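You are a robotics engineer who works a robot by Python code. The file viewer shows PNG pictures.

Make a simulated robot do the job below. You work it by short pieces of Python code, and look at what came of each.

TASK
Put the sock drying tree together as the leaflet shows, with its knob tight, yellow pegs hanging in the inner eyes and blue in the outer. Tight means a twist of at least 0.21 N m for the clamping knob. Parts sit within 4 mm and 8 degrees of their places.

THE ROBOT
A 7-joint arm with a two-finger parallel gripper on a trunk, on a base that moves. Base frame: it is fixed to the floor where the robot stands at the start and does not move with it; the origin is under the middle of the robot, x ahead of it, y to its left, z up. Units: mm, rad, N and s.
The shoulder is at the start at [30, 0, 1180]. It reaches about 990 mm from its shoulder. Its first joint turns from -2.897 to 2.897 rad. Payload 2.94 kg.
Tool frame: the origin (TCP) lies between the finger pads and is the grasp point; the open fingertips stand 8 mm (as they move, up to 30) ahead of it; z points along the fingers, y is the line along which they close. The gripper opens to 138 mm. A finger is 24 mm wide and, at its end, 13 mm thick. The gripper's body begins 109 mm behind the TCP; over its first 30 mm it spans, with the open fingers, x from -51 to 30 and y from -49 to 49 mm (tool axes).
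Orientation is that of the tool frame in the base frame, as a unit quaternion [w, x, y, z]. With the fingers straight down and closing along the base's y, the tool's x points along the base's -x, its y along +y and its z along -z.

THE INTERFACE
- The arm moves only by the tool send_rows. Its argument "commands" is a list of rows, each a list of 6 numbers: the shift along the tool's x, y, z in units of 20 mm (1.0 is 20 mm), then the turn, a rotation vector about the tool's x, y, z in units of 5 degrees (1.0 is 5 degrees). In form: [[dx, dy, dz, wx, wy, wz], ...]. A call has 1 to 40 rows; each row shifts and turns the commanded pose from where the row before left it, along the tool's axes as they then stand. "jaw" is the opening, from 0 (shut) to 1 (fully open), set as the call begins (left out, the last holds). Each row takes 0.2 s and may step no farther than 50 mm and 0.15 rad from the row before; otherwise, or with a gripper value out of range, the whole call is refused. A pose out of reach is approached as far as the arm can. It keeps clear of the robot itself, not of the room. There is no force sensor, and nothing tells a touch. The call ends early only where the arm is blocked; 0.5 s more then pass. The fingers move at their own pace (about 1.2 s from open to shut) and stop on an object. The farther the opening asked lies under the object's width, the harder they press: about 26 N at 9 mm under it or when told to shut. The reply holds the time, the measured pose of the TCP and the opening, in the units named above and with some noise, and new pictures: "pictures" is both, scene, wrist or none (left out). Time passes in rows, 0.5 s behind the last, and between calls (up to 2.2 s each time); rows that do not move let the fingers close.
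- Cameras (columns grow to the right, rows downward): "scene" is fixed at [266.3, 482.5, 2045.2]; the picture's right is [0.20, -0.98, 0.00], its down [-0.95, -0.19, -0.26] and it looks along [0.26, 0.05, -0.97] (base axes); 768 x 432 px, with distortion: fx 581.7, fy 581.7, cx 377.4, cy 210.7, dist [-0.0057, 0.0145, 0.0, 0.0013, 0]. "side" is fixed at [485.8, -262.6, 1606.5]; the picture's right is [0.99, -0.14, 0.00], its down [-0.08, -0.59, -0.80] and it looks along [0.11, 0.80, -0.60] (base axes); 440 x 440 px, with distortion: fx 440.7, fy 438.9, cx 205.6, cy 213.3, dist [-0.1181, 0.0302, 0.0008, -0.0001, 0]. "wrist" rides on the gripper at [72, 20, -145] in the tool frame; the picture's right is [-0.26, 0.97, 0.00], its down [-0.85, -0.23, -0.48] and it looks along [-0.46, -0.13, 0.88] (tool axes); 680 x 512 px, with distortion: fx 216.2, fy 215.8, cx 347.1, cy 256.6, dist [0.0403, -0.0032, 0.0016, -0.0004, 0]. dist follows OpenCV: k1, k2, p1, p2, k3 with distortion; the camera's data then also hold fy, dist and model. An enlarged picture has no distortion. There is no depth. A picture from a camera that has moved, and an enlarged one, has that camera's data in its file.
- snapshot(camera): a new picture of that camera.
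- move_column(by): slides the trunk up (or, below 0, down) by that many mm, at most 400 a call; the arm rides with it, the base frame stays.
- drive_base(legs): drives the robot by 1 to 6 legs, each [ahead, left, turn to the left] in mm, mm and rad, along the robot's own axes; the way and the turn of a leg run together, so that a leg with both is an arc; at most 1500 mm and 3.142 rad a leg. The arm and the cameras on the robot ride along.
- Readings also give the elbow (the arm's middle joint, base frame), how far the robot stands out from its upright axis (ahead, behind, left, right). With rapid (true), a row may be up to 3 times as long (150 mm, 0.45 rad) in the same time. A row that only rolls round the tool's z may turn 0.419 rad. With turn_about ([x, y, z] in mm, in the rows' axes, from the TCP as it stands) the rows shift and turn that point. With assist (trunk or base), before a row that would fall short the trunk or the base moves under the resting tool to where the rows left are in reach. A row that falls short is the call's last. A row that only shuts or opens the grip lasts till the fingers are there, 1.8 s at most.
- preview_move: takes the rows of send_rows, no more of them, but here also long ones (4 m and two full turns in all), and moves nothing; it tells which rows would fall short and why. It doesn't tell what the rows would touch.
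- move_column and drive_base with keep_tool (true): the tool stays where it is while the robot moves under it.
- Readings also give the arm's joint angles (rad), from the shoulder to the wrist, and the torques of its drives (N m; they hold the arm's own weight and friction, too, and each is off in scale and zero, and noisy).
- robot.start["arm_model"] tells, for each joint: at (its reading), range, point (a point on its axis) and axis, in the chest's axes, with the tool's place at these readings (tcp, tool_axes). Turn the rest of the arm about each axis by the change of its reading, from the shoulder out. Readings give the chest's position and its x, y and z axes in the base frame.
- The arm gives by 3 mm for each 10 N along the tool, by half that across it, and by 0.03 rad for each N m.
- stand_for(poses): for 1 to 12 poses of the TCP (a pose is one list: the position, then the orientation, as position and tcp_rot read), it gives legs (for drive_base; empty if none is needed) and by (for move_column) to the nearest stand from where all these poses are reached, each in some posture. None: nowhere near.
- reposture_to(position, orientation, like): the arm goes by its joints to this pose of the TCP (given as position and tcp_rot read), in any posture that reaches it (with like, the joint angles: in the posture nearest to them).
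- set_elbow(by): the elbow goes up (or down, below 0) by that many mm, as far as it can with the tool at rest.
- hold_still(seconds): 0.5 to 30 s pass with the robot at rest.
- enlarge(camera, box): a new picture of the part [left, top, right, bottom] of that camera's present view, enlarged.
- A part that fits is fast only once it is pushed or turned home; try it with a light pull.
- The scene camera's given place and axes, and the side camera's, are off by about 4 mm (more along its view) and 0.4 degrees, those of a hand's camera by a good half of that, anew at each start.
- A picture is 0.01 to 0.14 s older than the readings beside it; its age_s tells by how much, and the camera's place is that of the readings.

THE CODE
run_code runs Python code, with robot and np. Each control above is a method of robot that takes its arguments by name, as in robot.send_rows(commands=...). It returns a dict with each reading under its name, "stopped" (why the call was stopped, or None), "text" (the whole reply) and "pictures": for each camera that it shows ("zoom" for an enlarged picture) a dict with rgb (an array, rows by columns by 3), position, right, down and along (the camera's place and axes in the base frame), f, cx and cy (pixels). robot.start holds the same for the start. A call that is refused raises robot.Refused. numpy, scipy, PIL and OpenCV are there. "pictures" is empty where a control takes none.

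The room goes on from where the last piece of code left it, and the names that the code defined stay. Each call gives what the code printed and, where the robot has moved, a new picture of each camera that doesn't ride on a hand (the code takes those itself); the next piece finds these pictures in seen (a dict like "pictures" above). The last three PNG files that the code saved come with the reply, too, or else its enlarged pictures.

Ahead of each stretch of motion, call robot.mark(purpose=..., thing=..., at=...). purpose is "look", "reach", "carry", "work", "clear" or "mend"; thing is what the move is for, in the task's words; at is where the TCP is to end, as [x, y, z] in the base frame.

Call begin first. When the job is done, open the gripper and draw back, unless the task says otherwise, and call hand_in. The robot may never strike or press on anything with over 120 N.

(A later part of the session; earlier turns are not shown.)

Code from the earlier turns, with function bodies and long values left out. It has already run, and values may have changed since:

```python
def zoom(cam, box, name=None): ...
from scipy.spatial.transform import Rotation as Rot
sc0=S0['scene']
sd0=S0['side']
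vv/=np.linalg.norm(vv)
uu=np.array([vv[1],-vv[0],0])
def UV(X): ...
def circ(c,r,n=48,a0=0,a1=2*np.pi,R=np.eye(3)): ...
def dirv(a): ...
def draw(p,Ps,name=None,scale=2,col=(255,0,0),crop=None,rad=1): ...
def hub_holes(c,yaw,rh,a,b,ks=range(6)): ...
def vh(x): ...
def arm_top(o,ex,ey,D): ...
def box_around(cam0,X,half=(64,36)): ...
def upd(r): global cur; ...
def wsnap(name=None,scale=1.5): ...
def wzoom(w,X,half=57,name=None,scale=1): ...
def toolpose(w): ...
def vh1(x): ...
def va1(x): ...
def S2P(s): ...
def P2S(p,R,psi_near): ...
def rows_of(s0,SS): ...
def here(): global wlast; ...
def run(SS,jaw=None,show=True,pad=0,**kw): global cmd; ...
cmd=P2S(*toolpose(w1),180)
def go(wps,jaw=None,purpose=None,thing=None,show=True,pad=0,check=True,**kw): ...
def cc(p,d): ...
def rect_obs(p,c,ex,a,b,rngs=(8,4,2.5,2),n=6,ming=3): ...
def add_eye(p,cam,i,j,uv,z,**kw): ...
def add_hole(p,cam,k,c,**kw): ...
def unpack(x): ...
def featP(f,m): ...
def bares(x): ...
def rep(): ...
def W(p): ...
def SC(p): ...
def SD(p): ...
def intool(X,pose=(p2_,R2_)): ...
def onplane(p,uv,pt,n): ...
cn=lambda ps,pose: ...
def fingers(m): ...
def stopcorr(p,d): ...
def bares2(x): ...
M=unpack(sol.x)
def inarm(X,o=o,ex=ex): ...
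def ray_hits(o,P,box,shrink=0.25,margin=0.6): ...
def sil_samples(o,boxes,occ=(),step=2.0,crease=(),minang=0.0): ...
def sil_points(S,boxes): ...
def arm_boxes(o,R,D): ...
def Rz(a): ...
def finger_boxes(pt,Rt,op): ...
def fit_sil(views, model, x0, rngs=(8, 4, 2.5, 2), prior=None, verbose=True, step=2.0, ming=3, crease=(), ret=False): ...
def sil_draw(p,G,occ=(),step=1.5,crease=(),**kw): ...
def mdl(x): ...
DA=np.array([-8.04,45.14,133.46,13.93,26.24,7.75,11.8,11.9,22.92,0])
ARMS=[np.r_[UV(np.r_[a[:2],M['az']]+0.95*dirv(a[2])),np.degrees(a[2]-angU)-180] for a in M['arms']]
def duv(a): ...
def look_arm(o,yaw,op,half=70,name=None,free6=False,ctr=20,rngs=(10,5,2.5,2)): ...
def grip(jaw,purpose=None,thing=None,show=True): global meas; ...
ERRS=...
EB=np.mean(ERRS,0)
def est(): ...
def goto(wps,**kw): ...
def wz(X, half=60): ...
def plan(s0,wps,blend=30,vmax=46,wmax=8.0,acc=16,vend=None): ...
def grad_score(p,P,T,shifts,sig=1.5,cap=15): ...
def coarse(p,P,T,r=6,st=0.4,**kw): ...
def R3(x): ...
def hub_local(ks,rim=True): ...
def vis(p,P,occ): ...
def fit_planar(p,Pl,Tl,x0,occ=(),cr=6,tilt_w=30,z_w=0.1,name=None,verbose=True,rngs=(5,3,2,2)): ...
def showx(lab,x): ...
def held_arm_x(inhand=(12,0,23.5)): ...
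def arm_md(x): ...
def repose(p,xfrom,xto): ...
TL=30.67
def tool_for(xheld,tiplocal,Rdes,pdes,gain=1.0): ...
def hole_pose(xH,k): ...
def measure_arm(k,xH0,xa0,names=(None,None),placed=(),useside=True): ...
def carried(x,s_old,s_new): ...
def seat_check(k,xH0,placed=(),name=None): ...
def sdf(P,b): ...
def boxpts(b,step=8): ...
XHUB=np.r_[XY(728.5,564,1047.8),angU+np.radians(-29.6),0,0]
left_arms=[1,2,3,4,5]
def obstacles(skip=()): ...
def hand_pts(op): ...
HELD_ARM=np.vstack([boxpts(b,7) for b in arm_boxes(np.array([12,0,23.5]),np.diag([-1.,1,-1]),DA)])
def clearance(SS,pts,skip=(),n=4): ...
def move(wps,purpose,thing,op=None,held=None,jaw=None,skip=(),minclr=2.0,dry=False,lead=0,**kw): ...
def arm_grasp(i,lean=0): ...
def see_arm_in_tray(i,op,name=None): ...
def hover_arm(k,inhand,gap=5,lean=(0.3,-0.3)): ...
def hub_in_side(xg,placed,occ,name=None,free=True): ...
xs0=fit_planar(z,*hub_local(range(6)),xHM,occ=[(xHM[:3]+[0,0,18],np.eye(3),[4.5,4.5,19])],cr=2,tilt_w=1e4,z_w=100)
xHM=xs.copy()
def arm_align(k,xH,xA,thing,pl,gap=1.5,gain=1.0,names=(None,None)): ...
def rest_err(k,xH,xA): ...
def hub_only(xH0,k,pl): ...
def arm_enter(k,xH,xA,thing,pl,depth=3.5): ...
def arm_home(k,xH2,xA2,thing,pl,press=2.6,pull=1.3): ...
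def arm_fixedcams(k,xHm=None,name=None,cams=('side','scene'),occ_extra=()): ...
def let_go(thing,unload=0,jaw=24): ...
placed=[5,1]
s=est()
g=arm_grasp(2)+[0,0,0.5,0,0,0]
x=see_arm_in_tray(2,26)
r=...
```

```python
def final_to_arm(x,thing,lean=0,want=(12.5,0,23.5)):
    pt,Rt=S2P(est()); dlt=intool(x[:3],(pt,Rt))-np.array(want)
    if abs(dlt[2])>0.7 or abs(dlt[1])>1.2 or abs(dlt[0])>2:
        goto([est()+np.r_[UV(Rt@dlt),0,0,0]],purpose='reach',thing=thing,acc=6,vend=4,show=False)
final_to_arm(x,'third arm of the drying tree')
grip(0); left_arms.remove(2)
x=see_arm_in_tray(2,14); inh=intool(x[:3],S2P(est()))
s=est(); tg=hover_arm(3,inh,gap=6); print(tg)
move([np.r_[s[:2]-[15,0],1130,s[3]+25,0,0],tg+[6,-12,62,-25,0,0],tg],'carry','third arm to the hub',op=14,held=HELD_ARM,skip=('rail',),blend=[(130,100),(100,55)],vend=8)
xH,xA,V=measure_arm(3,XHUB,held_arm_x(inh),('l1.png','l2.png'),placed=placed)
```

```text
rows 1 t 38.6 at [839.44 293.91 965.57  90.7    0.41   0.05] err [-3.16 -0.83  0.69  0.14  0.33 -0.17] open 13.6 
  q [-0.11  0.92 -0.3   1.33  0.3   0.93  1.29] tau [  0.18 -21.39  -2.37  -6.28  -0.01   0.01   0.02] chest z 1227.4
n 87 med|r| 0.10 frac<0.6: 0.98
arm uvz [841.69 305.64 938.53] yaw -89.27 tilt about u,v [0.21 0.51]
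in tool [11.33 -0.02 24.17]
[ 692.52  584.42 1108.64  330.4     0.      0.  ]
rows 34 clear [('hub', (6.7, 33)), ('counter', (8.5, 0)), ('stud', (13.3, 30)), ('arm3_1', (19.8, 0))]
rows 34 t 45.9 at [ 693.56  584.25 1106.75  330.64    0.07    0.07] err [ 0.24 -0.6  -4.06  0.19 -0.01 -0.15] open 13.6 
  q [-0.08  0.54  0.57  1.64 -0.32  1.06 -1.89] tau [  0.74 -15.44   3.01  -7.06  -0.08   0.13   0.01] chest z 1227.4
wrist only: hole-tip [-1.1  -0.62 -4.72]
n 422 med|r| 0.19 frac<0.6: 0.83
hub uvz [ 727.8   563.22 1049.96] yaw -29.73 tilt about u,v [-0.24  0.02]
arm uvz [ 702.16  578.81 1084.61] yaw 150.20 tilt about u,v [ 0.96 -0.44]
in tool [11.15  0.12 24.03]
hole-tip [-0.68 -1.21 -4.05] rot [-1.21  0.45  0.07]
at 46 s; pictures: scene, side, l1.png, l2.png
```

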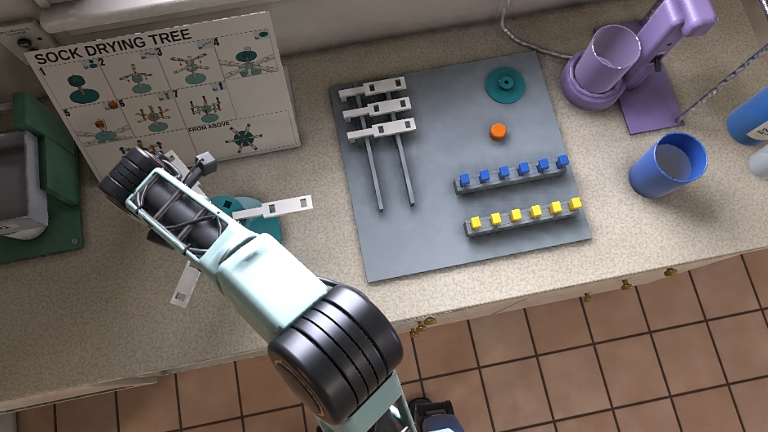

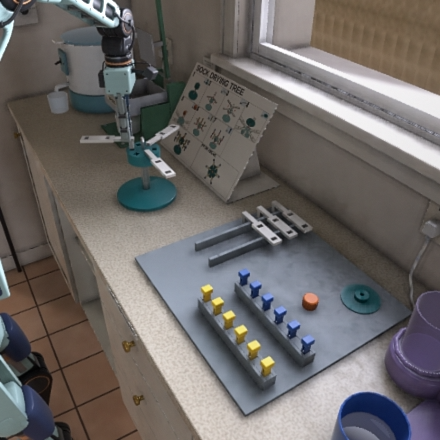

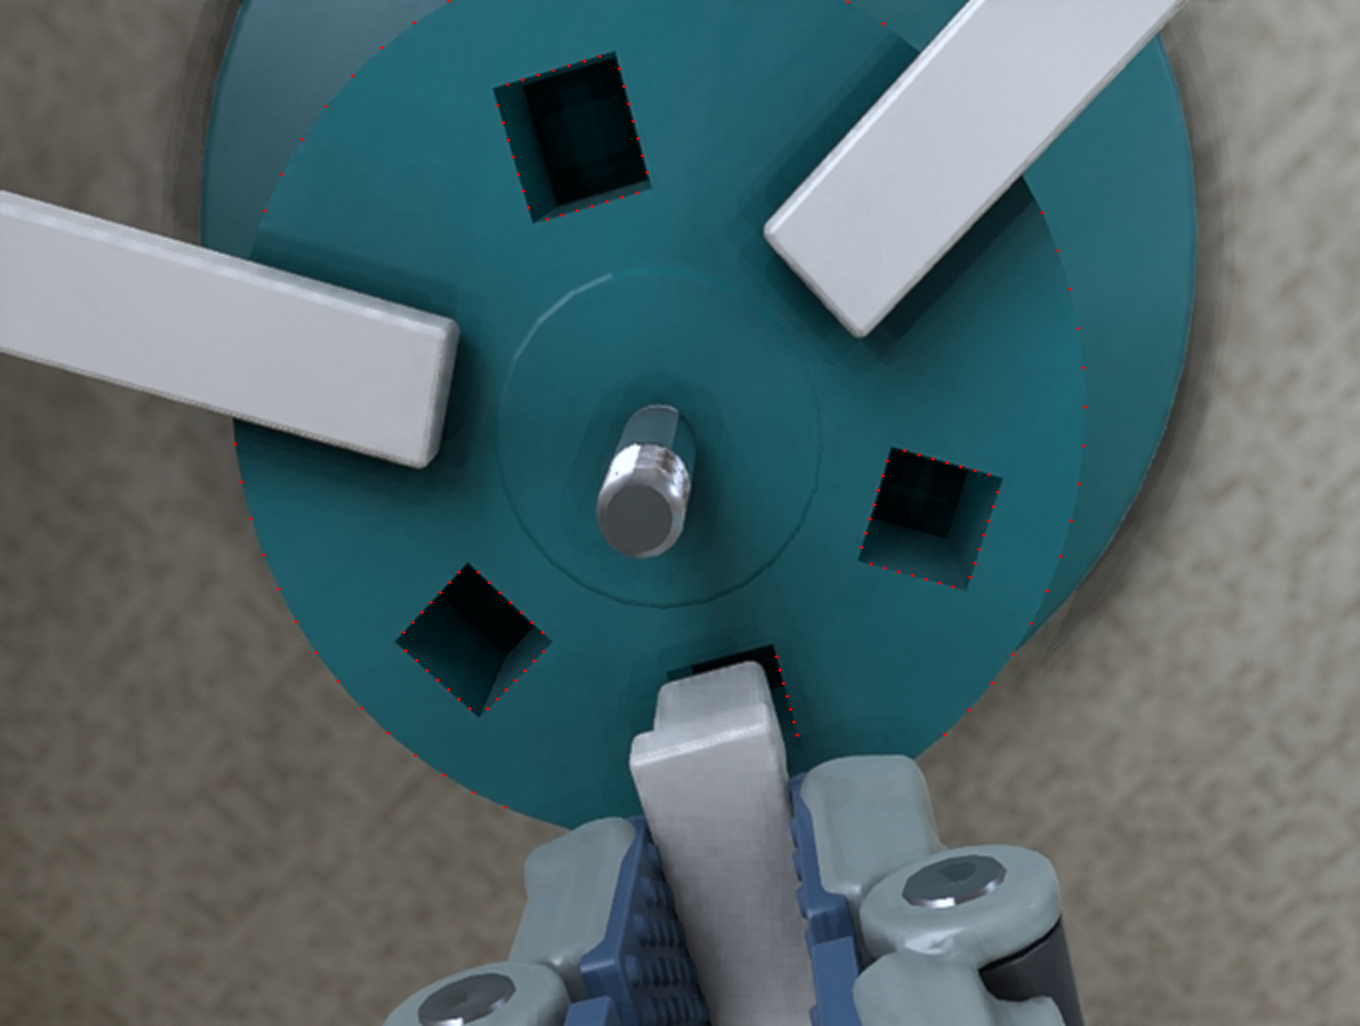

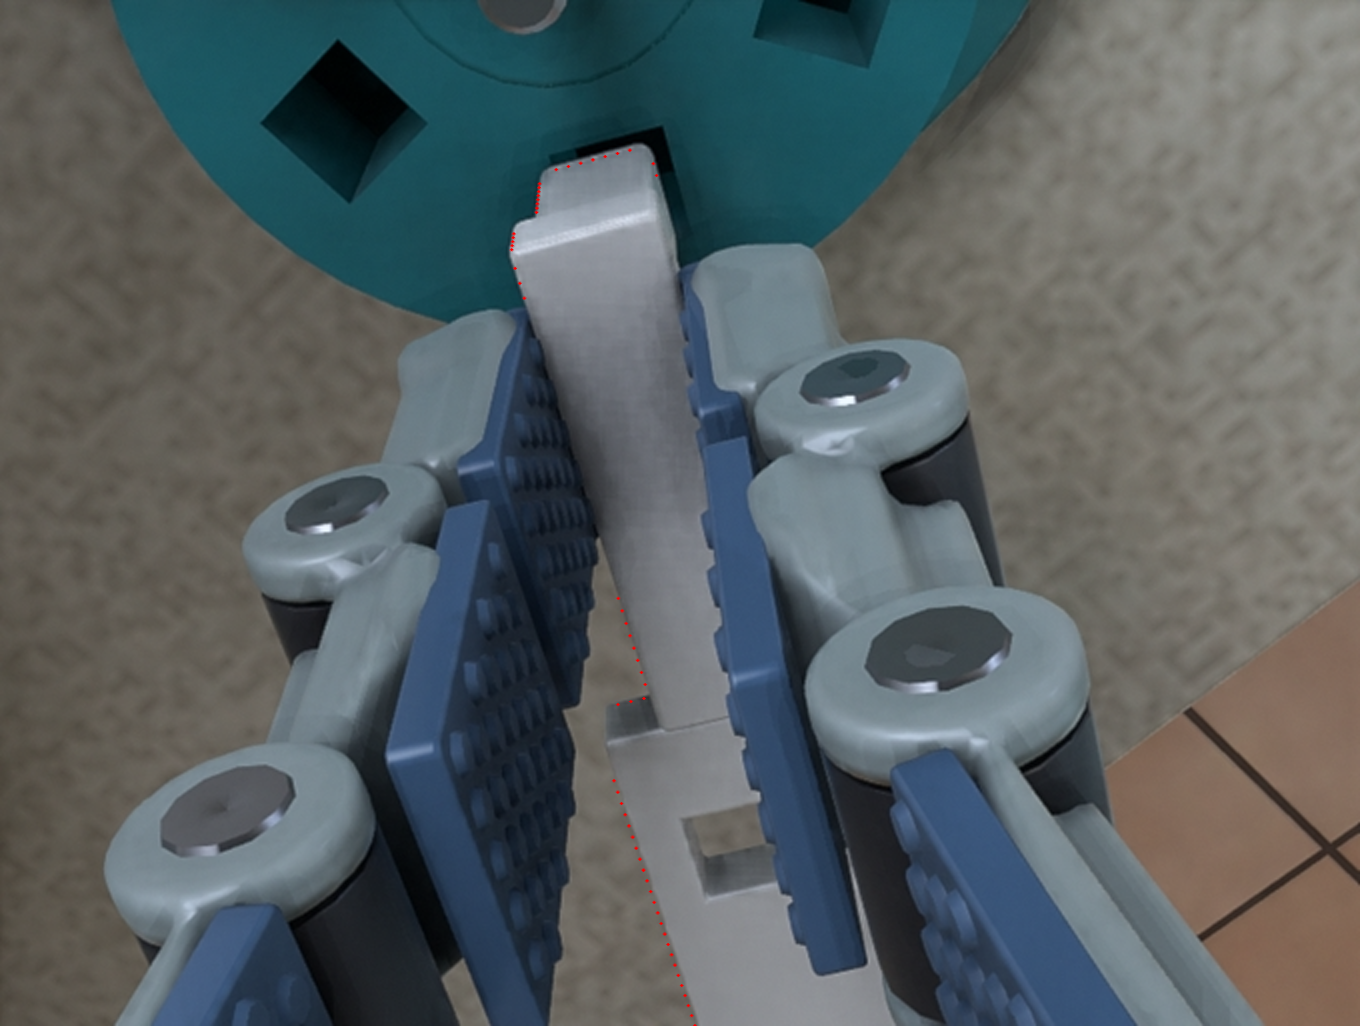

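```python
SIDE_B=M['hub'][:3]-xs0[:3]
def update_hubM(pl,occ):
    global xHM
    z=SD(zoom('side',box_around(sd0,xHM[:3]-[0,0,10],(28,28))))
    oc=list(occ)+[(xHM[:3]+[0,0,18],np.eye(3),[4.5,4.5,19])]
    for j in pl:
        Rj,pj=hole_pose(xHM,j); oc+=arm_boxes(pj+Rj@[0,0,8],Rj,DA)[:2]
    x=fit_planar(z,*hub_local([j for j in range(6) if j not in pl]),xHM,occ=oc,cr=2,tilt_w=1e4,z_w=100,verbose=False); x[:3]+=SIDE_B
    print('stand moved',UV(x[:3]-xHM[:3])[:2],'%.2f deg'%np.degrees(x[3]-xHM[3])); xHM=x
def measure_arm(k,xH0,xa0,names=(None,None),placed=(),upd_side=True):
    pt,Rt=S2P(est()); occf=finger_boxes(pt,Rt,14); body=[(pt+Rt@np.array([-10,0,-190]),Rt,[75,60,85])]
    e=dirv(xH0[3]+k*np.pi/3); zH=wz(xH0[:3]+e*8,half=80)
    def pl(xH):
        out=[]
        for j in placed:
            Rk,ph=hole_pose(xH,j); out+=arm_boxes(ph+Rk@[0,0,8.3],Rk,DA+[-.5,0,0,1,1,1,0,0,0,0])[:2]
        return out
    stud=[(xH0[:3]+[0,0,18],np.eye(3),[4.5,4.5,19])]
    xH=fit_planar(zH,*hub_local([j for j in range(6) if j not in placed]),xH0,occ=occf+arm_md(xa0)[0]+pl(xH0)+stud,name=names[0],verbose=False,cr=4,tilt_w=150)
    zA=wz(xa0[:3]+dirv(xa0[3])*22,half=75)
    pr=lambda x:np.r_[(x[2]-xa0[2])/0.5,(x[4:]-xa0[4:])*30]
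    xW=fit_sil([(zA,occf)],arm_md,xa0,rngs=(8,4,2.5,2),step=1.0,prior=pr,verbose=False)
    if upd_side: update_hubM(placed,occf+arm_md(xW)[0])
    V=[(zA,occf),(repose(SD(zoom('side',box_around(sd0,xW[:3]+dirv(xW[3])*45,(36,36)))),xHM,xH),occf+body+pl(xH)+stud)]
    Rk,ph=hole_pose(xH,k); print('wrist only: hole-tip',UV(ph-xW[:3]-R3(xW[3:])@[0,0,-TL]))
    xA=fit_sil(V[:1]*3+V[1:],arm_md,xW,rngs=(4,2.5,2),step=1.2,prior=lambda x:np.r_[(x[4:]-xa0[4:])*30,(x[2]-xa0[2])/1])
    if names[1]: sil_draw(zA,arm_md(xA),occf,name=names[1],scale=2); sil_draw(V[1][0],arm_md(xA),V[1][1],name='l3.png',scale=2.2)
    showx('hub',xH); showx('arm',xA); print('in tool',intool(xA[:3],(pt,Rt)))
    print('hole-tip',UV(ph-xA[:3]-R3(xA[3:])@[0,0,-TL]),'rot',np.degrees(UV(Rot.from_matrix(Rk@R3(xA[3:]).T).as_rotvec())))
    return xH,xA,V
XHUB[4:]=np.radians(-0.22)*uu[:2]+np.radians(0.08)*vv[:2]
xH,xA,V=measure_arm(3,XHUB,held_arm_x(inh),(None,'l2.png'),placed=placed)
```

```text
stand moved [-0.   -0.01] -0.07 deg
wrist only: hole-tip [-1.1  -0.61 -4.71]
n 515 med|r| 0.20 frac<0.6: 0.80
hub uvz [ 727.8   563.22 1049.96] yaw -29.72 tilt about u,v [-0.22  0.07]
arm uvz [ 702.5   578.51 1084.7 ] yaw 150.51 tilt about u,v [ 0.84 -0.17]
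in tool [11.6   0.21 23.94]
hole-tip [-0.89 -0.84 -4.1 ] rot [-1.06  0.24 -0.23]
at 46 s; pictures: l2.png, l3.png
```

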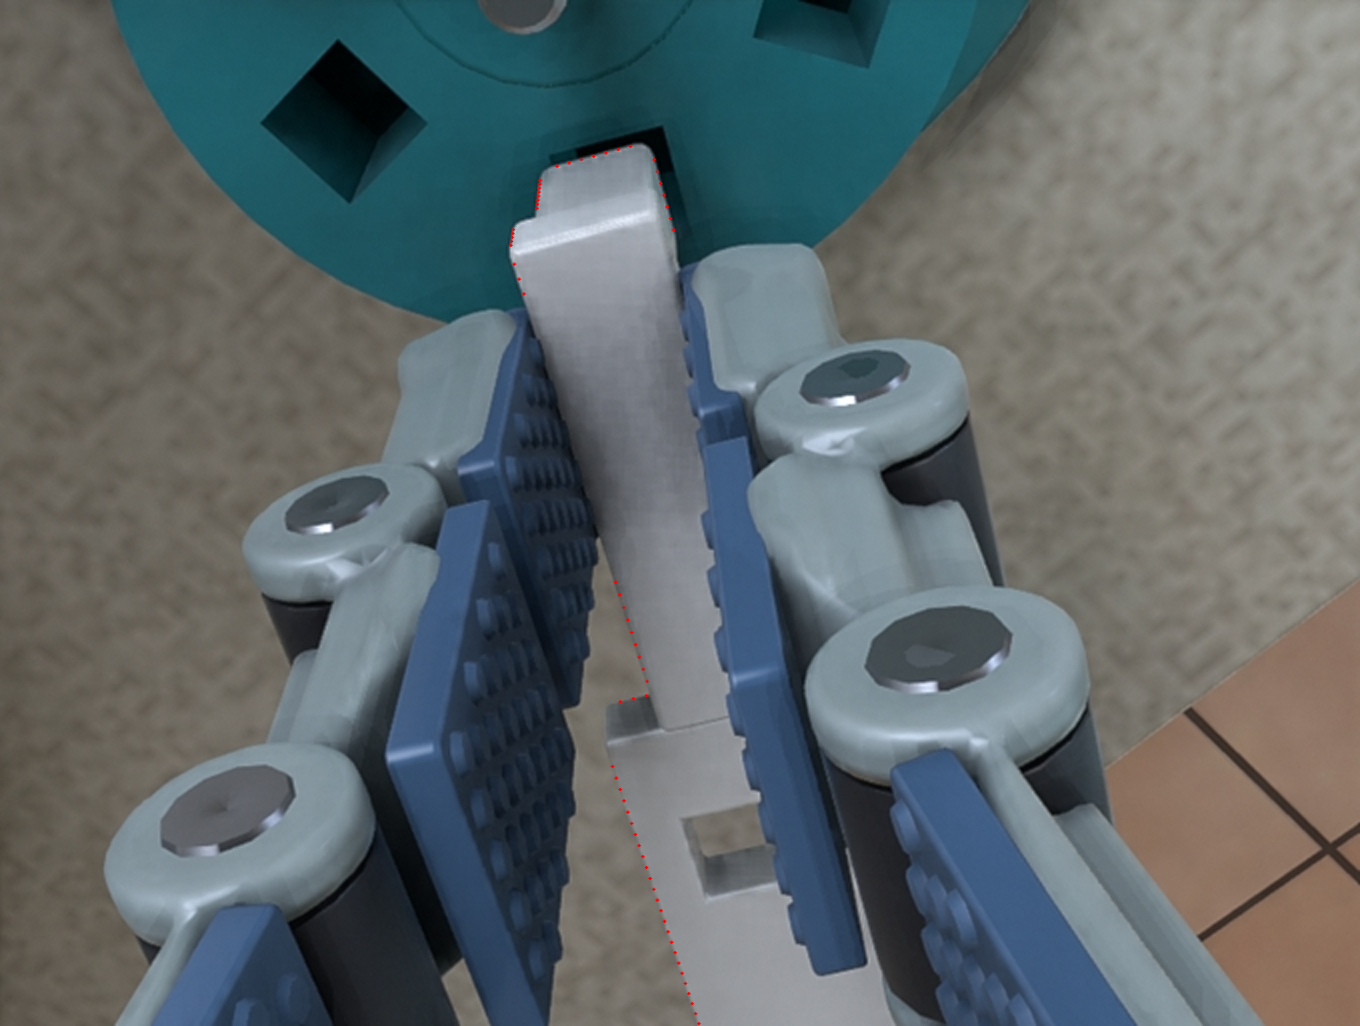

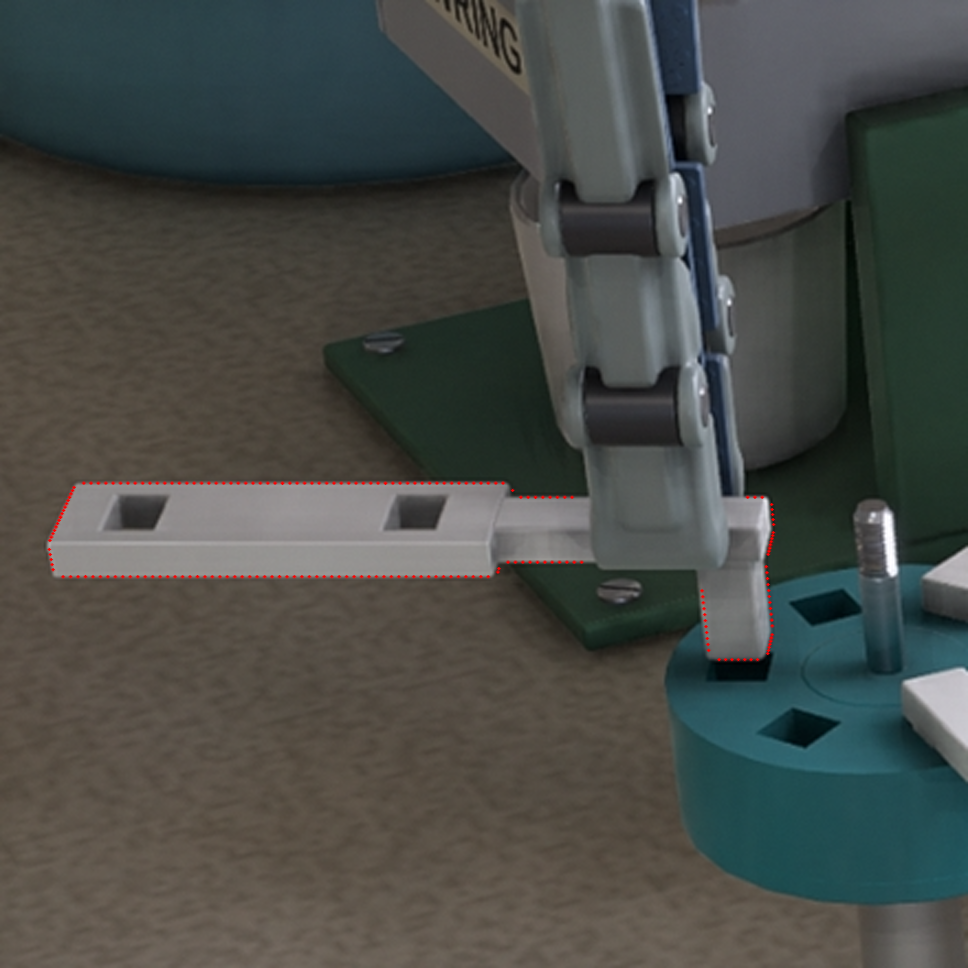

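```python
xH,xA,V=arm_align(3,xH,xA,'third arm to the hub',placed,gain=0.7,names=(None,'l2.png')); print(cur['t'],cur['q'])
```

```text
stand moved [ 0.02 -0.01] -0.00 deg
wrist only: hole-tip [ 0.08 -0.03 -2.38]
n 495 med|r| 0.10 frac<0.6: 0.90
hub uvz [ 728.1   563.12 1049.49] yaw -29.49 tilt about u,v [-0.27  0.08]
arm uvz [ 701.85  577.8  1082.78] yaw 150.29 tilt about u,v [ 0.13 -0.17]
in tool [11.86  0.37 23.26]
hole-tip [ 0.01  0.04 -2.65] rot [-0.4   0.25  0.21]
46.5 [-0.09  0.54  0.56  1.63 -0.33  1.07 -1.87]
at 46 s; pictures: scene, side, l2.png, l3.png
```

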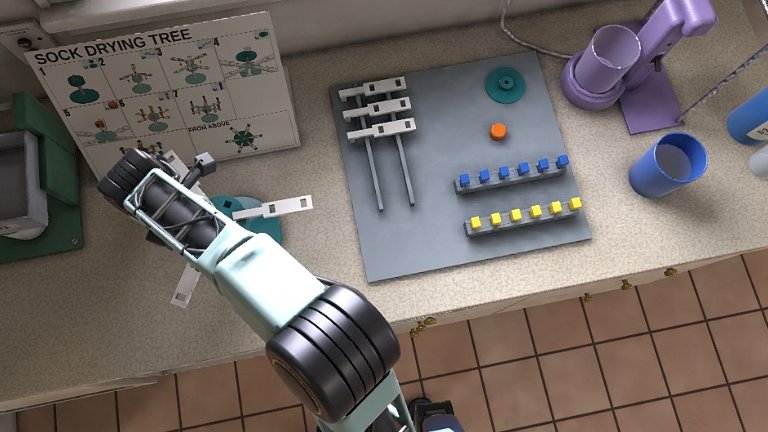

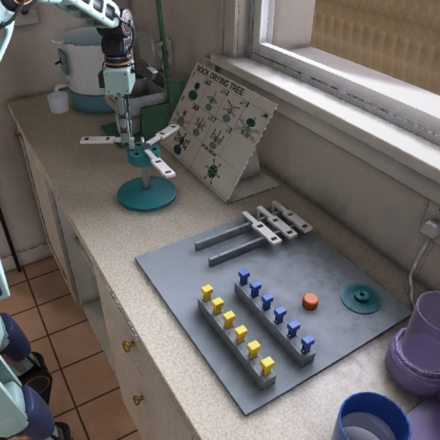

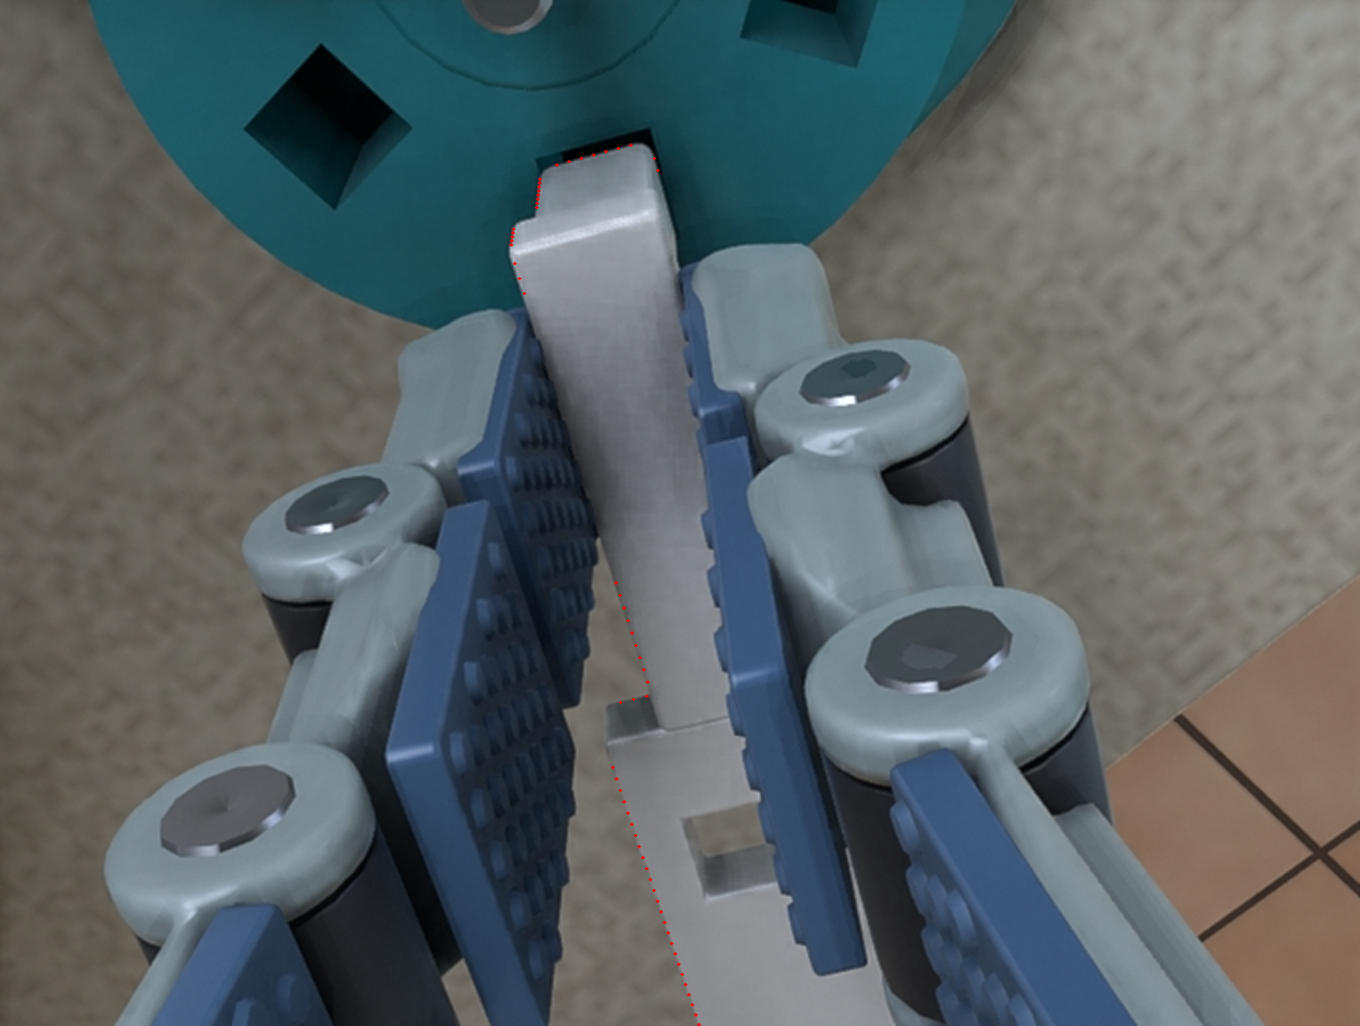

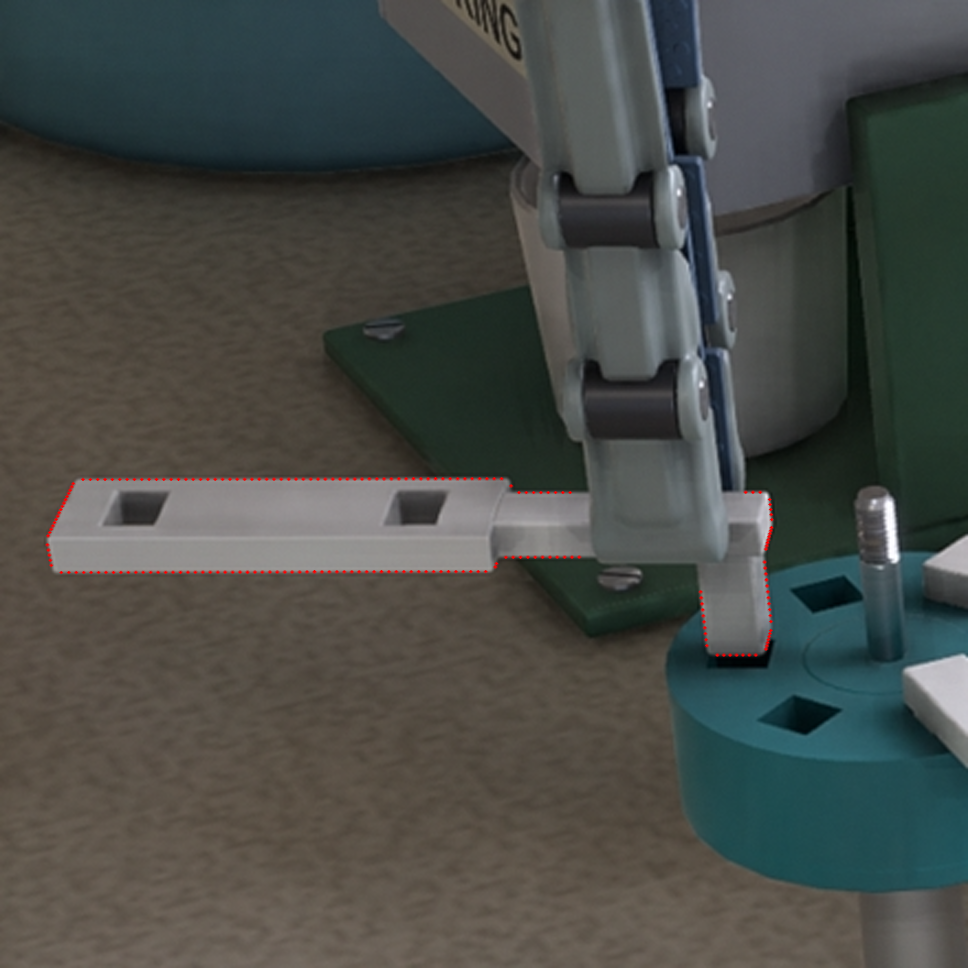

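```python
def arm_seat(k,xH2,xA2,thing,pl,press=1.6):
    Rk,ph=hole_pose(xH2,k); ax=UV(Rk[:,2]); s0=est(); rem=22.92-rest_err(k,xH2,xA2)[2]
    tp=s0.copy(); tp[:3]-=ax*(rem+press)
    robot.mark(purpose='work',thing=thing,at=[float(x) for x in S2P(tp)[0]]); run(plan(cmd,[tp-EB],acc=7,vend=3),show=False)
    xs,x=seat_check(k,xH2,placed=pl,name='l1.png'); print('hub shift',UV(xs[:3]-xH2[:3]),'tau',cur['tau']); return xs,x
def entered(xH,xH2): 
    dd=UV(xH2[:3]-xH[:3]); return dd[2]>-1.3 and np.hypot(*dd[:2])<1.2
xH2,xA2=arm_enter(3,xH,xA,'third arm into the hub',placed)
if entered(xH,xH2): xHs,xs_=arm_seat(3,xH2,xA2,'press third arm home',placed)
```

```text
hub shift in commanded frame [-0.2  -0.03 -0.03] tau [  0.13 -16.16   2.28  -6.7   -0.07   0.03   0.05]
n 353 med|r| 0.25 frac<0.6: 0.91
hub uvz [ 728.18  563.32 1047.1 ] yaw -29.53 tilt about u,v [-0.14  0.15]
arm gap 0.42 xy [0.29 0.21] droop, yaw [ 0.28 -0.3 ]  TCP above hub 31.71
hub shift [ 0.28  0.23 -2.37] tau [  0.   -14.08   1.79  -5.29  -0.12  -0.09   0.13]
at 48 s; pictures: scene, side, l1.png, l2.png
```

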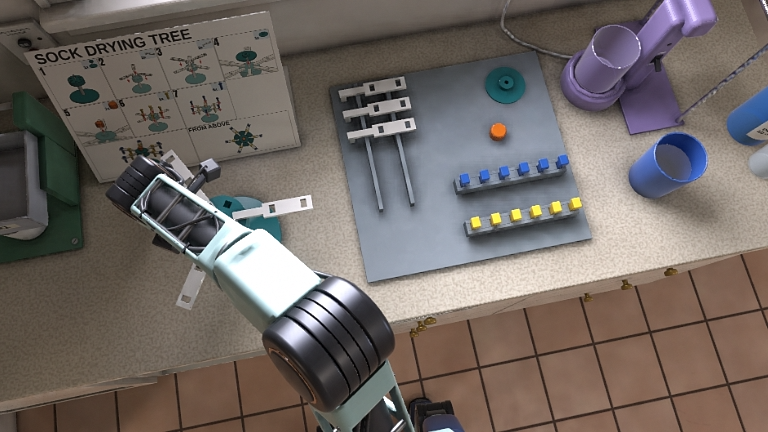

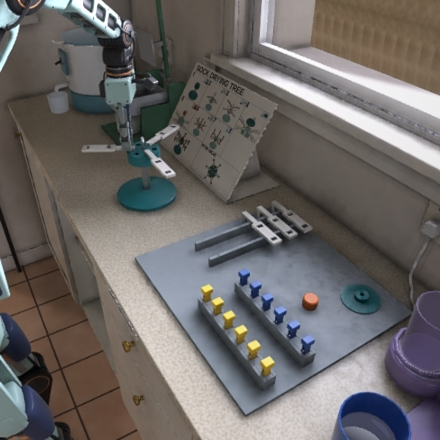

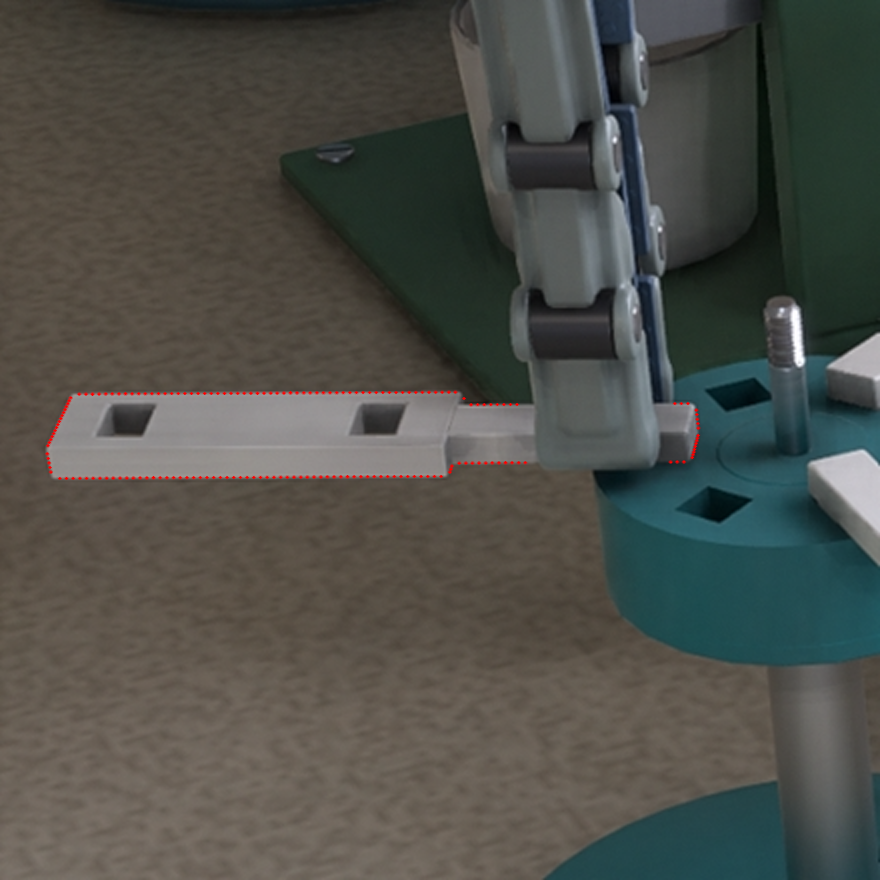

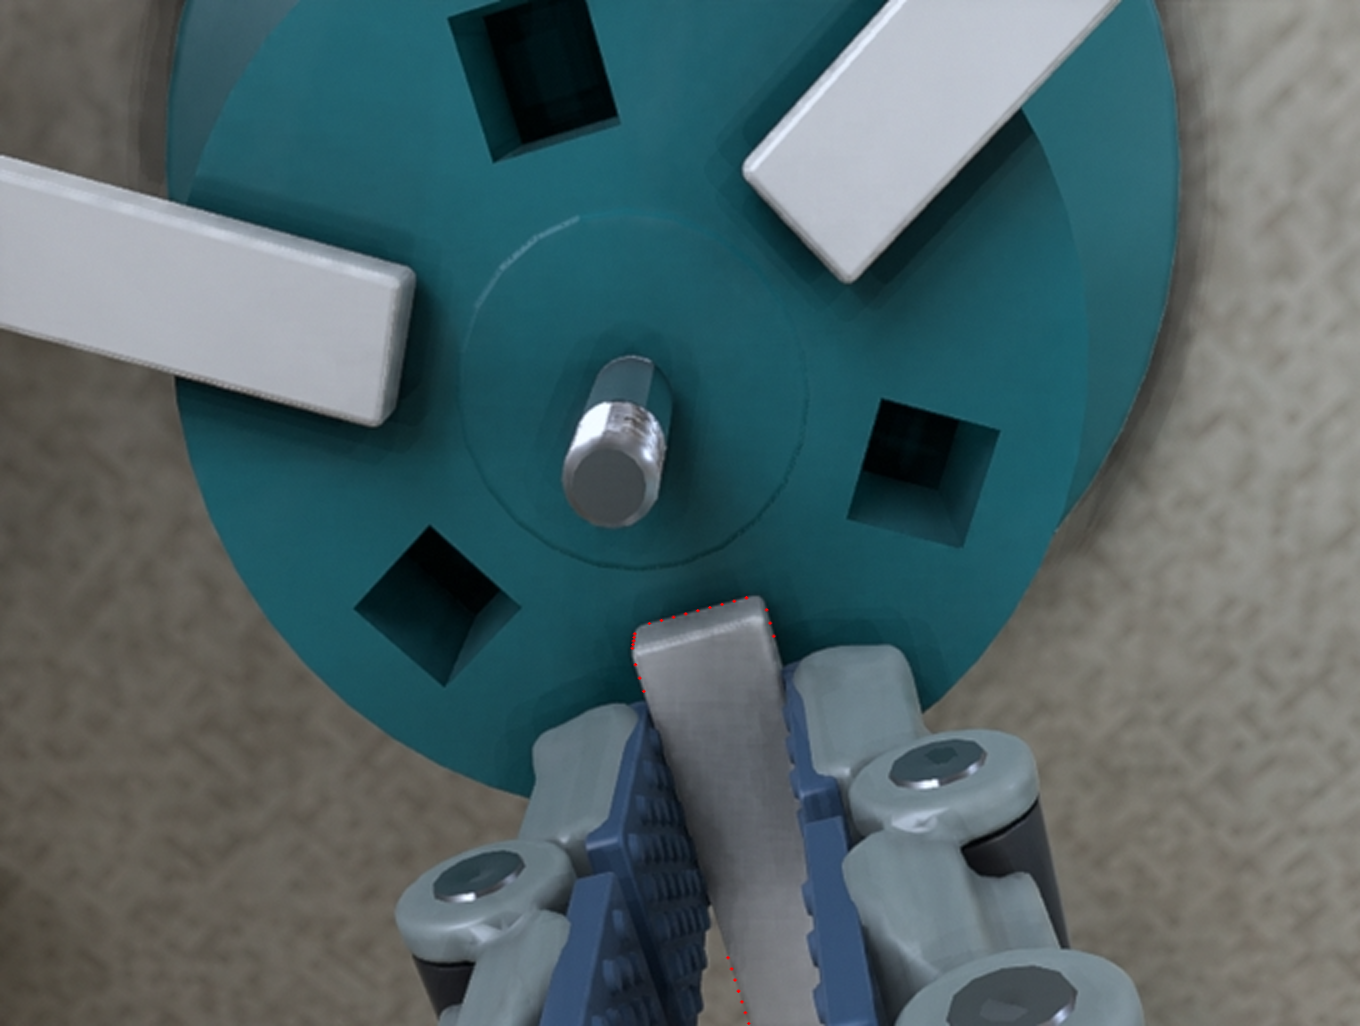

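```python
def pv(wps): 
    r=robot.preview_move(commands=rows_of(cmd,[np.array(w,float)-EB for w in wps])); return r['text'][:330]
up=est()+[0,0,70,0,0,0]; mid=np.r_[800,430,1150,210,0,0]
g3=arm_grasp(3); 
print(pv([up,mid,g3+[0,0,130,0,0,0],g3,g3+[0,0,150,0,0,0],hover_arm(4,[12,0,23.5],gap=50),hover_arm(4,[12,0,23.5],gap=-23)]))
for i,ls in ((4,(0,2,4)),(5,(8,10,12))):
    for l in ls:
        g=arm_grasp(i,l); print(i,l,g[:3],pv([up,mid,g+[-40,0,100,0,0,0],g+[-5,0,25,0,0,0],g]))
print(cur['r']['chest position'], UV(np.array(cur['r']['chest position'])))
```

```text
every row is in reach
4 0 [938.49 294.79 964.22] every row is in reach
4 2 [937.53 294.79 964.21] every row is in reach
4 4 [936.57 294.79 964.16] every row is in reach
5 8 [982.73 295.24 963.97] every row is in reach
5 10 [981.78 295.24 963.82] every row is in reach
5 12 [980.84 295.24 963.65] every row is in reach
[66.2, 396.1, 1228.1] [ 211.88  341.15 1228.1 ]
at 48 s; pictures: scene, side
```

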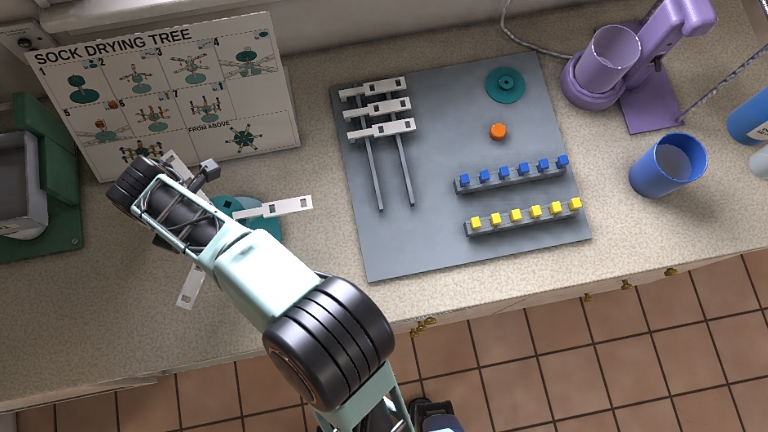

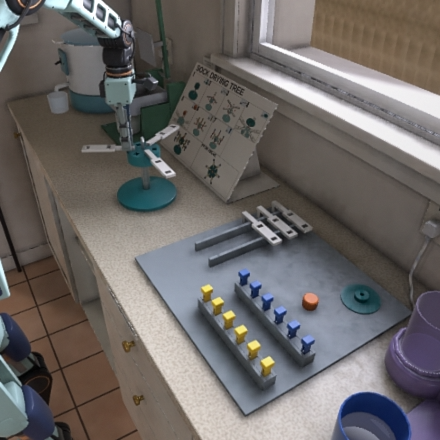

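```python
def move(wps,purpose,thing,op=None,held=None,jaw=None,skip=(),minclr=2.0,dry=False,lead=0,settle=1,**kw):
    SS=plan(cmd,[np.array(w,float)-EB for w in wps],**kw)
    pts=hand_pts(op if op is not None else jaw)
    if held is not None: pts=np.vstack([pts,held])
    cl=clearance(SS,pts,skip); print('rows',len(SS),'clear',cl)
    if lead: SS=np.vstack([np.tile(cmd,(lead,1)),SS])
    if settle: SS=np.vstack([SS[:-1],[SS[-1]+(SS[-2]-SS[-1])*0.2]]+[[SS[-1]]]*settle)
    pv_=robot.preview_move(commands=rows_of(cmd,SS))
    if pv_.get('would fall short'): raise RuntimeError(pv_['text'])
    if dry: return SS
    if cl[0][1][0]<minclr: raise RuntimeError('too near')
    robot.mark(purpose=purpose,thing=thing,at=[float(x) for x in S2P(SS[-1]+EB)[0]])
    m=run(SS,jaw); ERRS.append(m-cmd); return m
let_go('third arm',unload=1.8,jaw=26); placed=[5,1,3]
for i in (3,4,5): ARMS[i][:3]+=[-0.3,-0.2,-1.3]
s=est(); g=arm_grasp(3)
move([s+[0,0,85,-10,0,0],g+[-25,0,160,25,0,0],g],'reach','fourth arm of the drying tree',jaw=26,blend=[(55,80),(110,130)],vend=7)
x=see_arm_in_tray(3,26,'l1.png')
```

```text
rows 35 clear [('arm3_0', (4.8, 33)), ('placed3_0', (5.0, 0)), ('arm3_2', (6.1, 34)), ('hub', (6.6, 0))]
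rows 36 t 56.9 at [889.1  295.   960.76  90.62  -0.1    0.34] err [-1.74  0.37 -4.34  0.06 -0.18  0.12] open 25.8 
  q [-0.07  1.07 -0.3   1.03  0.3   1.08  1.33] tau [  0.51 -23.22  -2.05  -6.96   0.01   0.12   0.02] chest z 1228.0
n 143 med|r| 0.10 frac<0.6: 0.97
arm uvz [889.81 305.53 942.32] yaw -89.65 tilt about u,v [-0.   -0.01]
in tool [11.33 -0.14 20.6 ]
at 57 s; pictures: scene, side, l1.png
```

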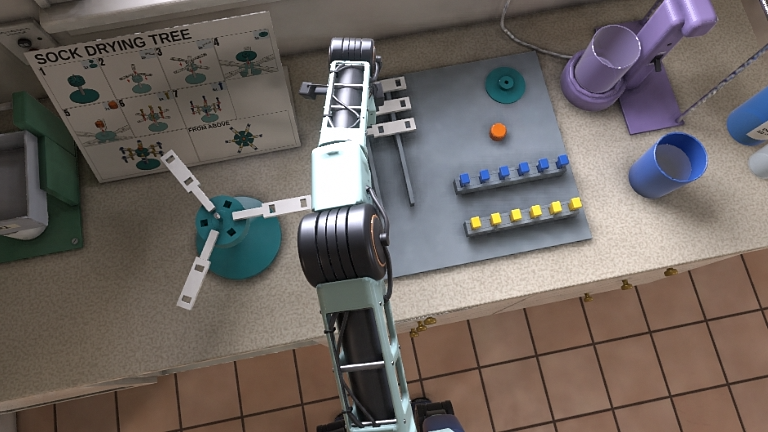

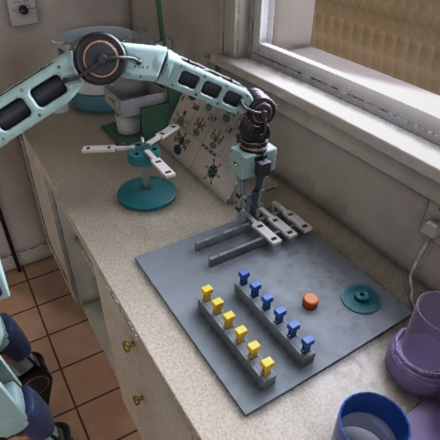

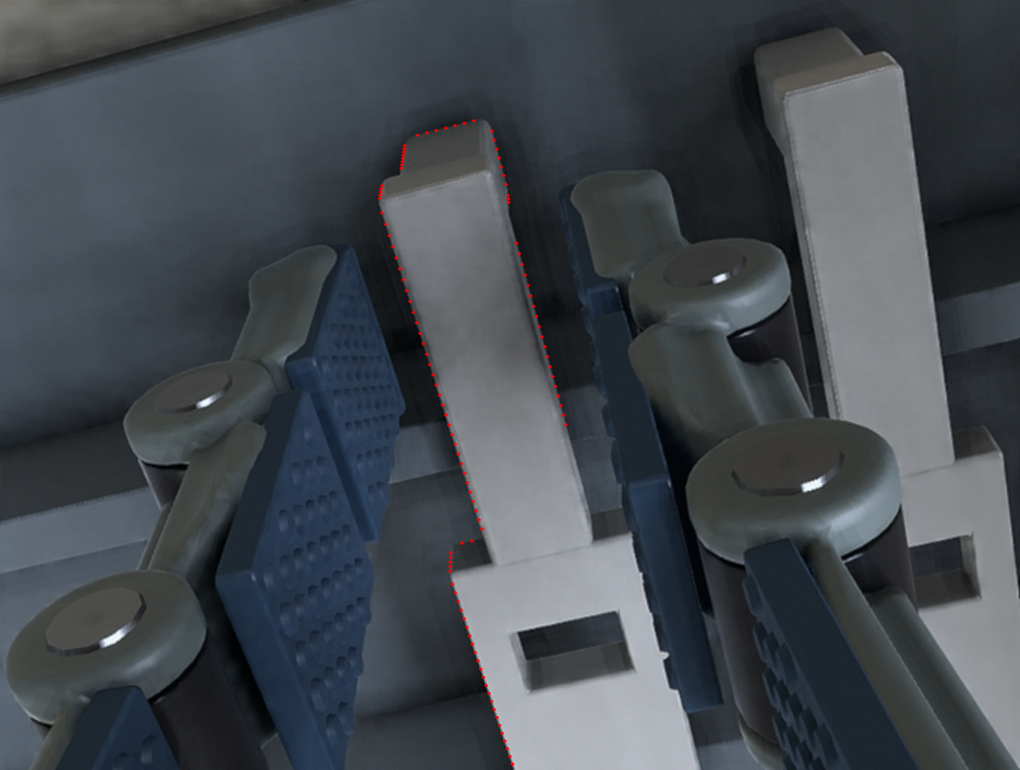

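```python
final_to_arm(x,'fourth arm of the drying tree')
x=see_arm_in_tray(3,26)
if abs(intool(x[:3],S2P(est()))[2]-23.7)<1.1:
    grip(0); left_arms.remove(3)
    x=see_arm_in_tray(3,14); inh=intool(x[:3],S2P(est()))
    s=est(); tg=hover_arm(4,inh,gap=6); print(tg)
    move([np.r_[s[:2]-[20,0],1135,s[3]-8,0,0],tg+[0,-8,48,0,0,0],tg],'carry','fourth arm to the hub',op=14,held=HELD_ARM,skip=('rail',),blend=[(140,110),(70,42)],vend=8)
    xH,xA,V=measure_arm(4,XHUB,held_arm_x(inh),('l1.png','l2.png'),placed=placed)
```

```text
n 143 med|r| 0.09 frac<0.6: 0.97
arm uvz [890.08 306.51 941.8 ] yaw -89.65 tilt about u,v [-0. -0.]
in tool [13.48  0.28 24.01]
rows 1 t 58.5 at [888.17 292.48 962.86  90.2   -0.12   0.35] err [-2.54 -0.98 -5.13 -0.36 -0.2   0.13] open 14.1 
  q [-0.07  1.06 -0.3   1.03  0.3   1.08  1.34] tau [  0.28 -23.02  -2.14  -6.92   0.01   0.07  -0.02] chest z 1228.0
n 84 med|r| 0.07 frac<0.6: 0.99
arm uvz [889.95 306.52 941.83] yaw -89.72 tilt about u,v [ 0. -0.]
in tool [13.49  0.15 23.99]
[ 690.88  542.1  1108.56   30.4     0.      0.  ]
rows 14 clear [('hub', (6.6, 13)), ('counter', (11.4, 0)), ('placed3_0', (12.8, 13)), ('placed5_0', (12.9, 13))]
rows 15 t 61.8 at [ 689.4   543.09 1107.84   30.21    0.25    0.31] err [-2.28  0.55 -2.89 -0.23  0.16  0.09] open 14.1 
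  q [-0.86  0.48 -0.57  1.72  0.3   1.02  2.79] tau [  0.17 -15.05  -2.34  -6.85  -0.05  -0.08  -0.04] chest z 1228.6
stand moved [ 0.06 -0.07] -0.07 deg
wrist only: hole-tip [-1.05 -1.87 -4.57]
n 482 med|r| 0.22 frac<0.6: 0.79
hub uvz [ 727.5   562.25 1049.34] yaw -29.34 tilt about u,v [-0.19  0.07]
arm uvz [ 702.81  548.78 1085.03] yaw -149.75 tilt about u,v [0.08 0.05]
in tool [13.67  0.28 23.53]
hole-tip [-1.12 -1.89 -4.93] rot [-0.27  0.03  0.42]
at 62 s; pictures: scene, side, l1.png, l2.png, l3.png
```

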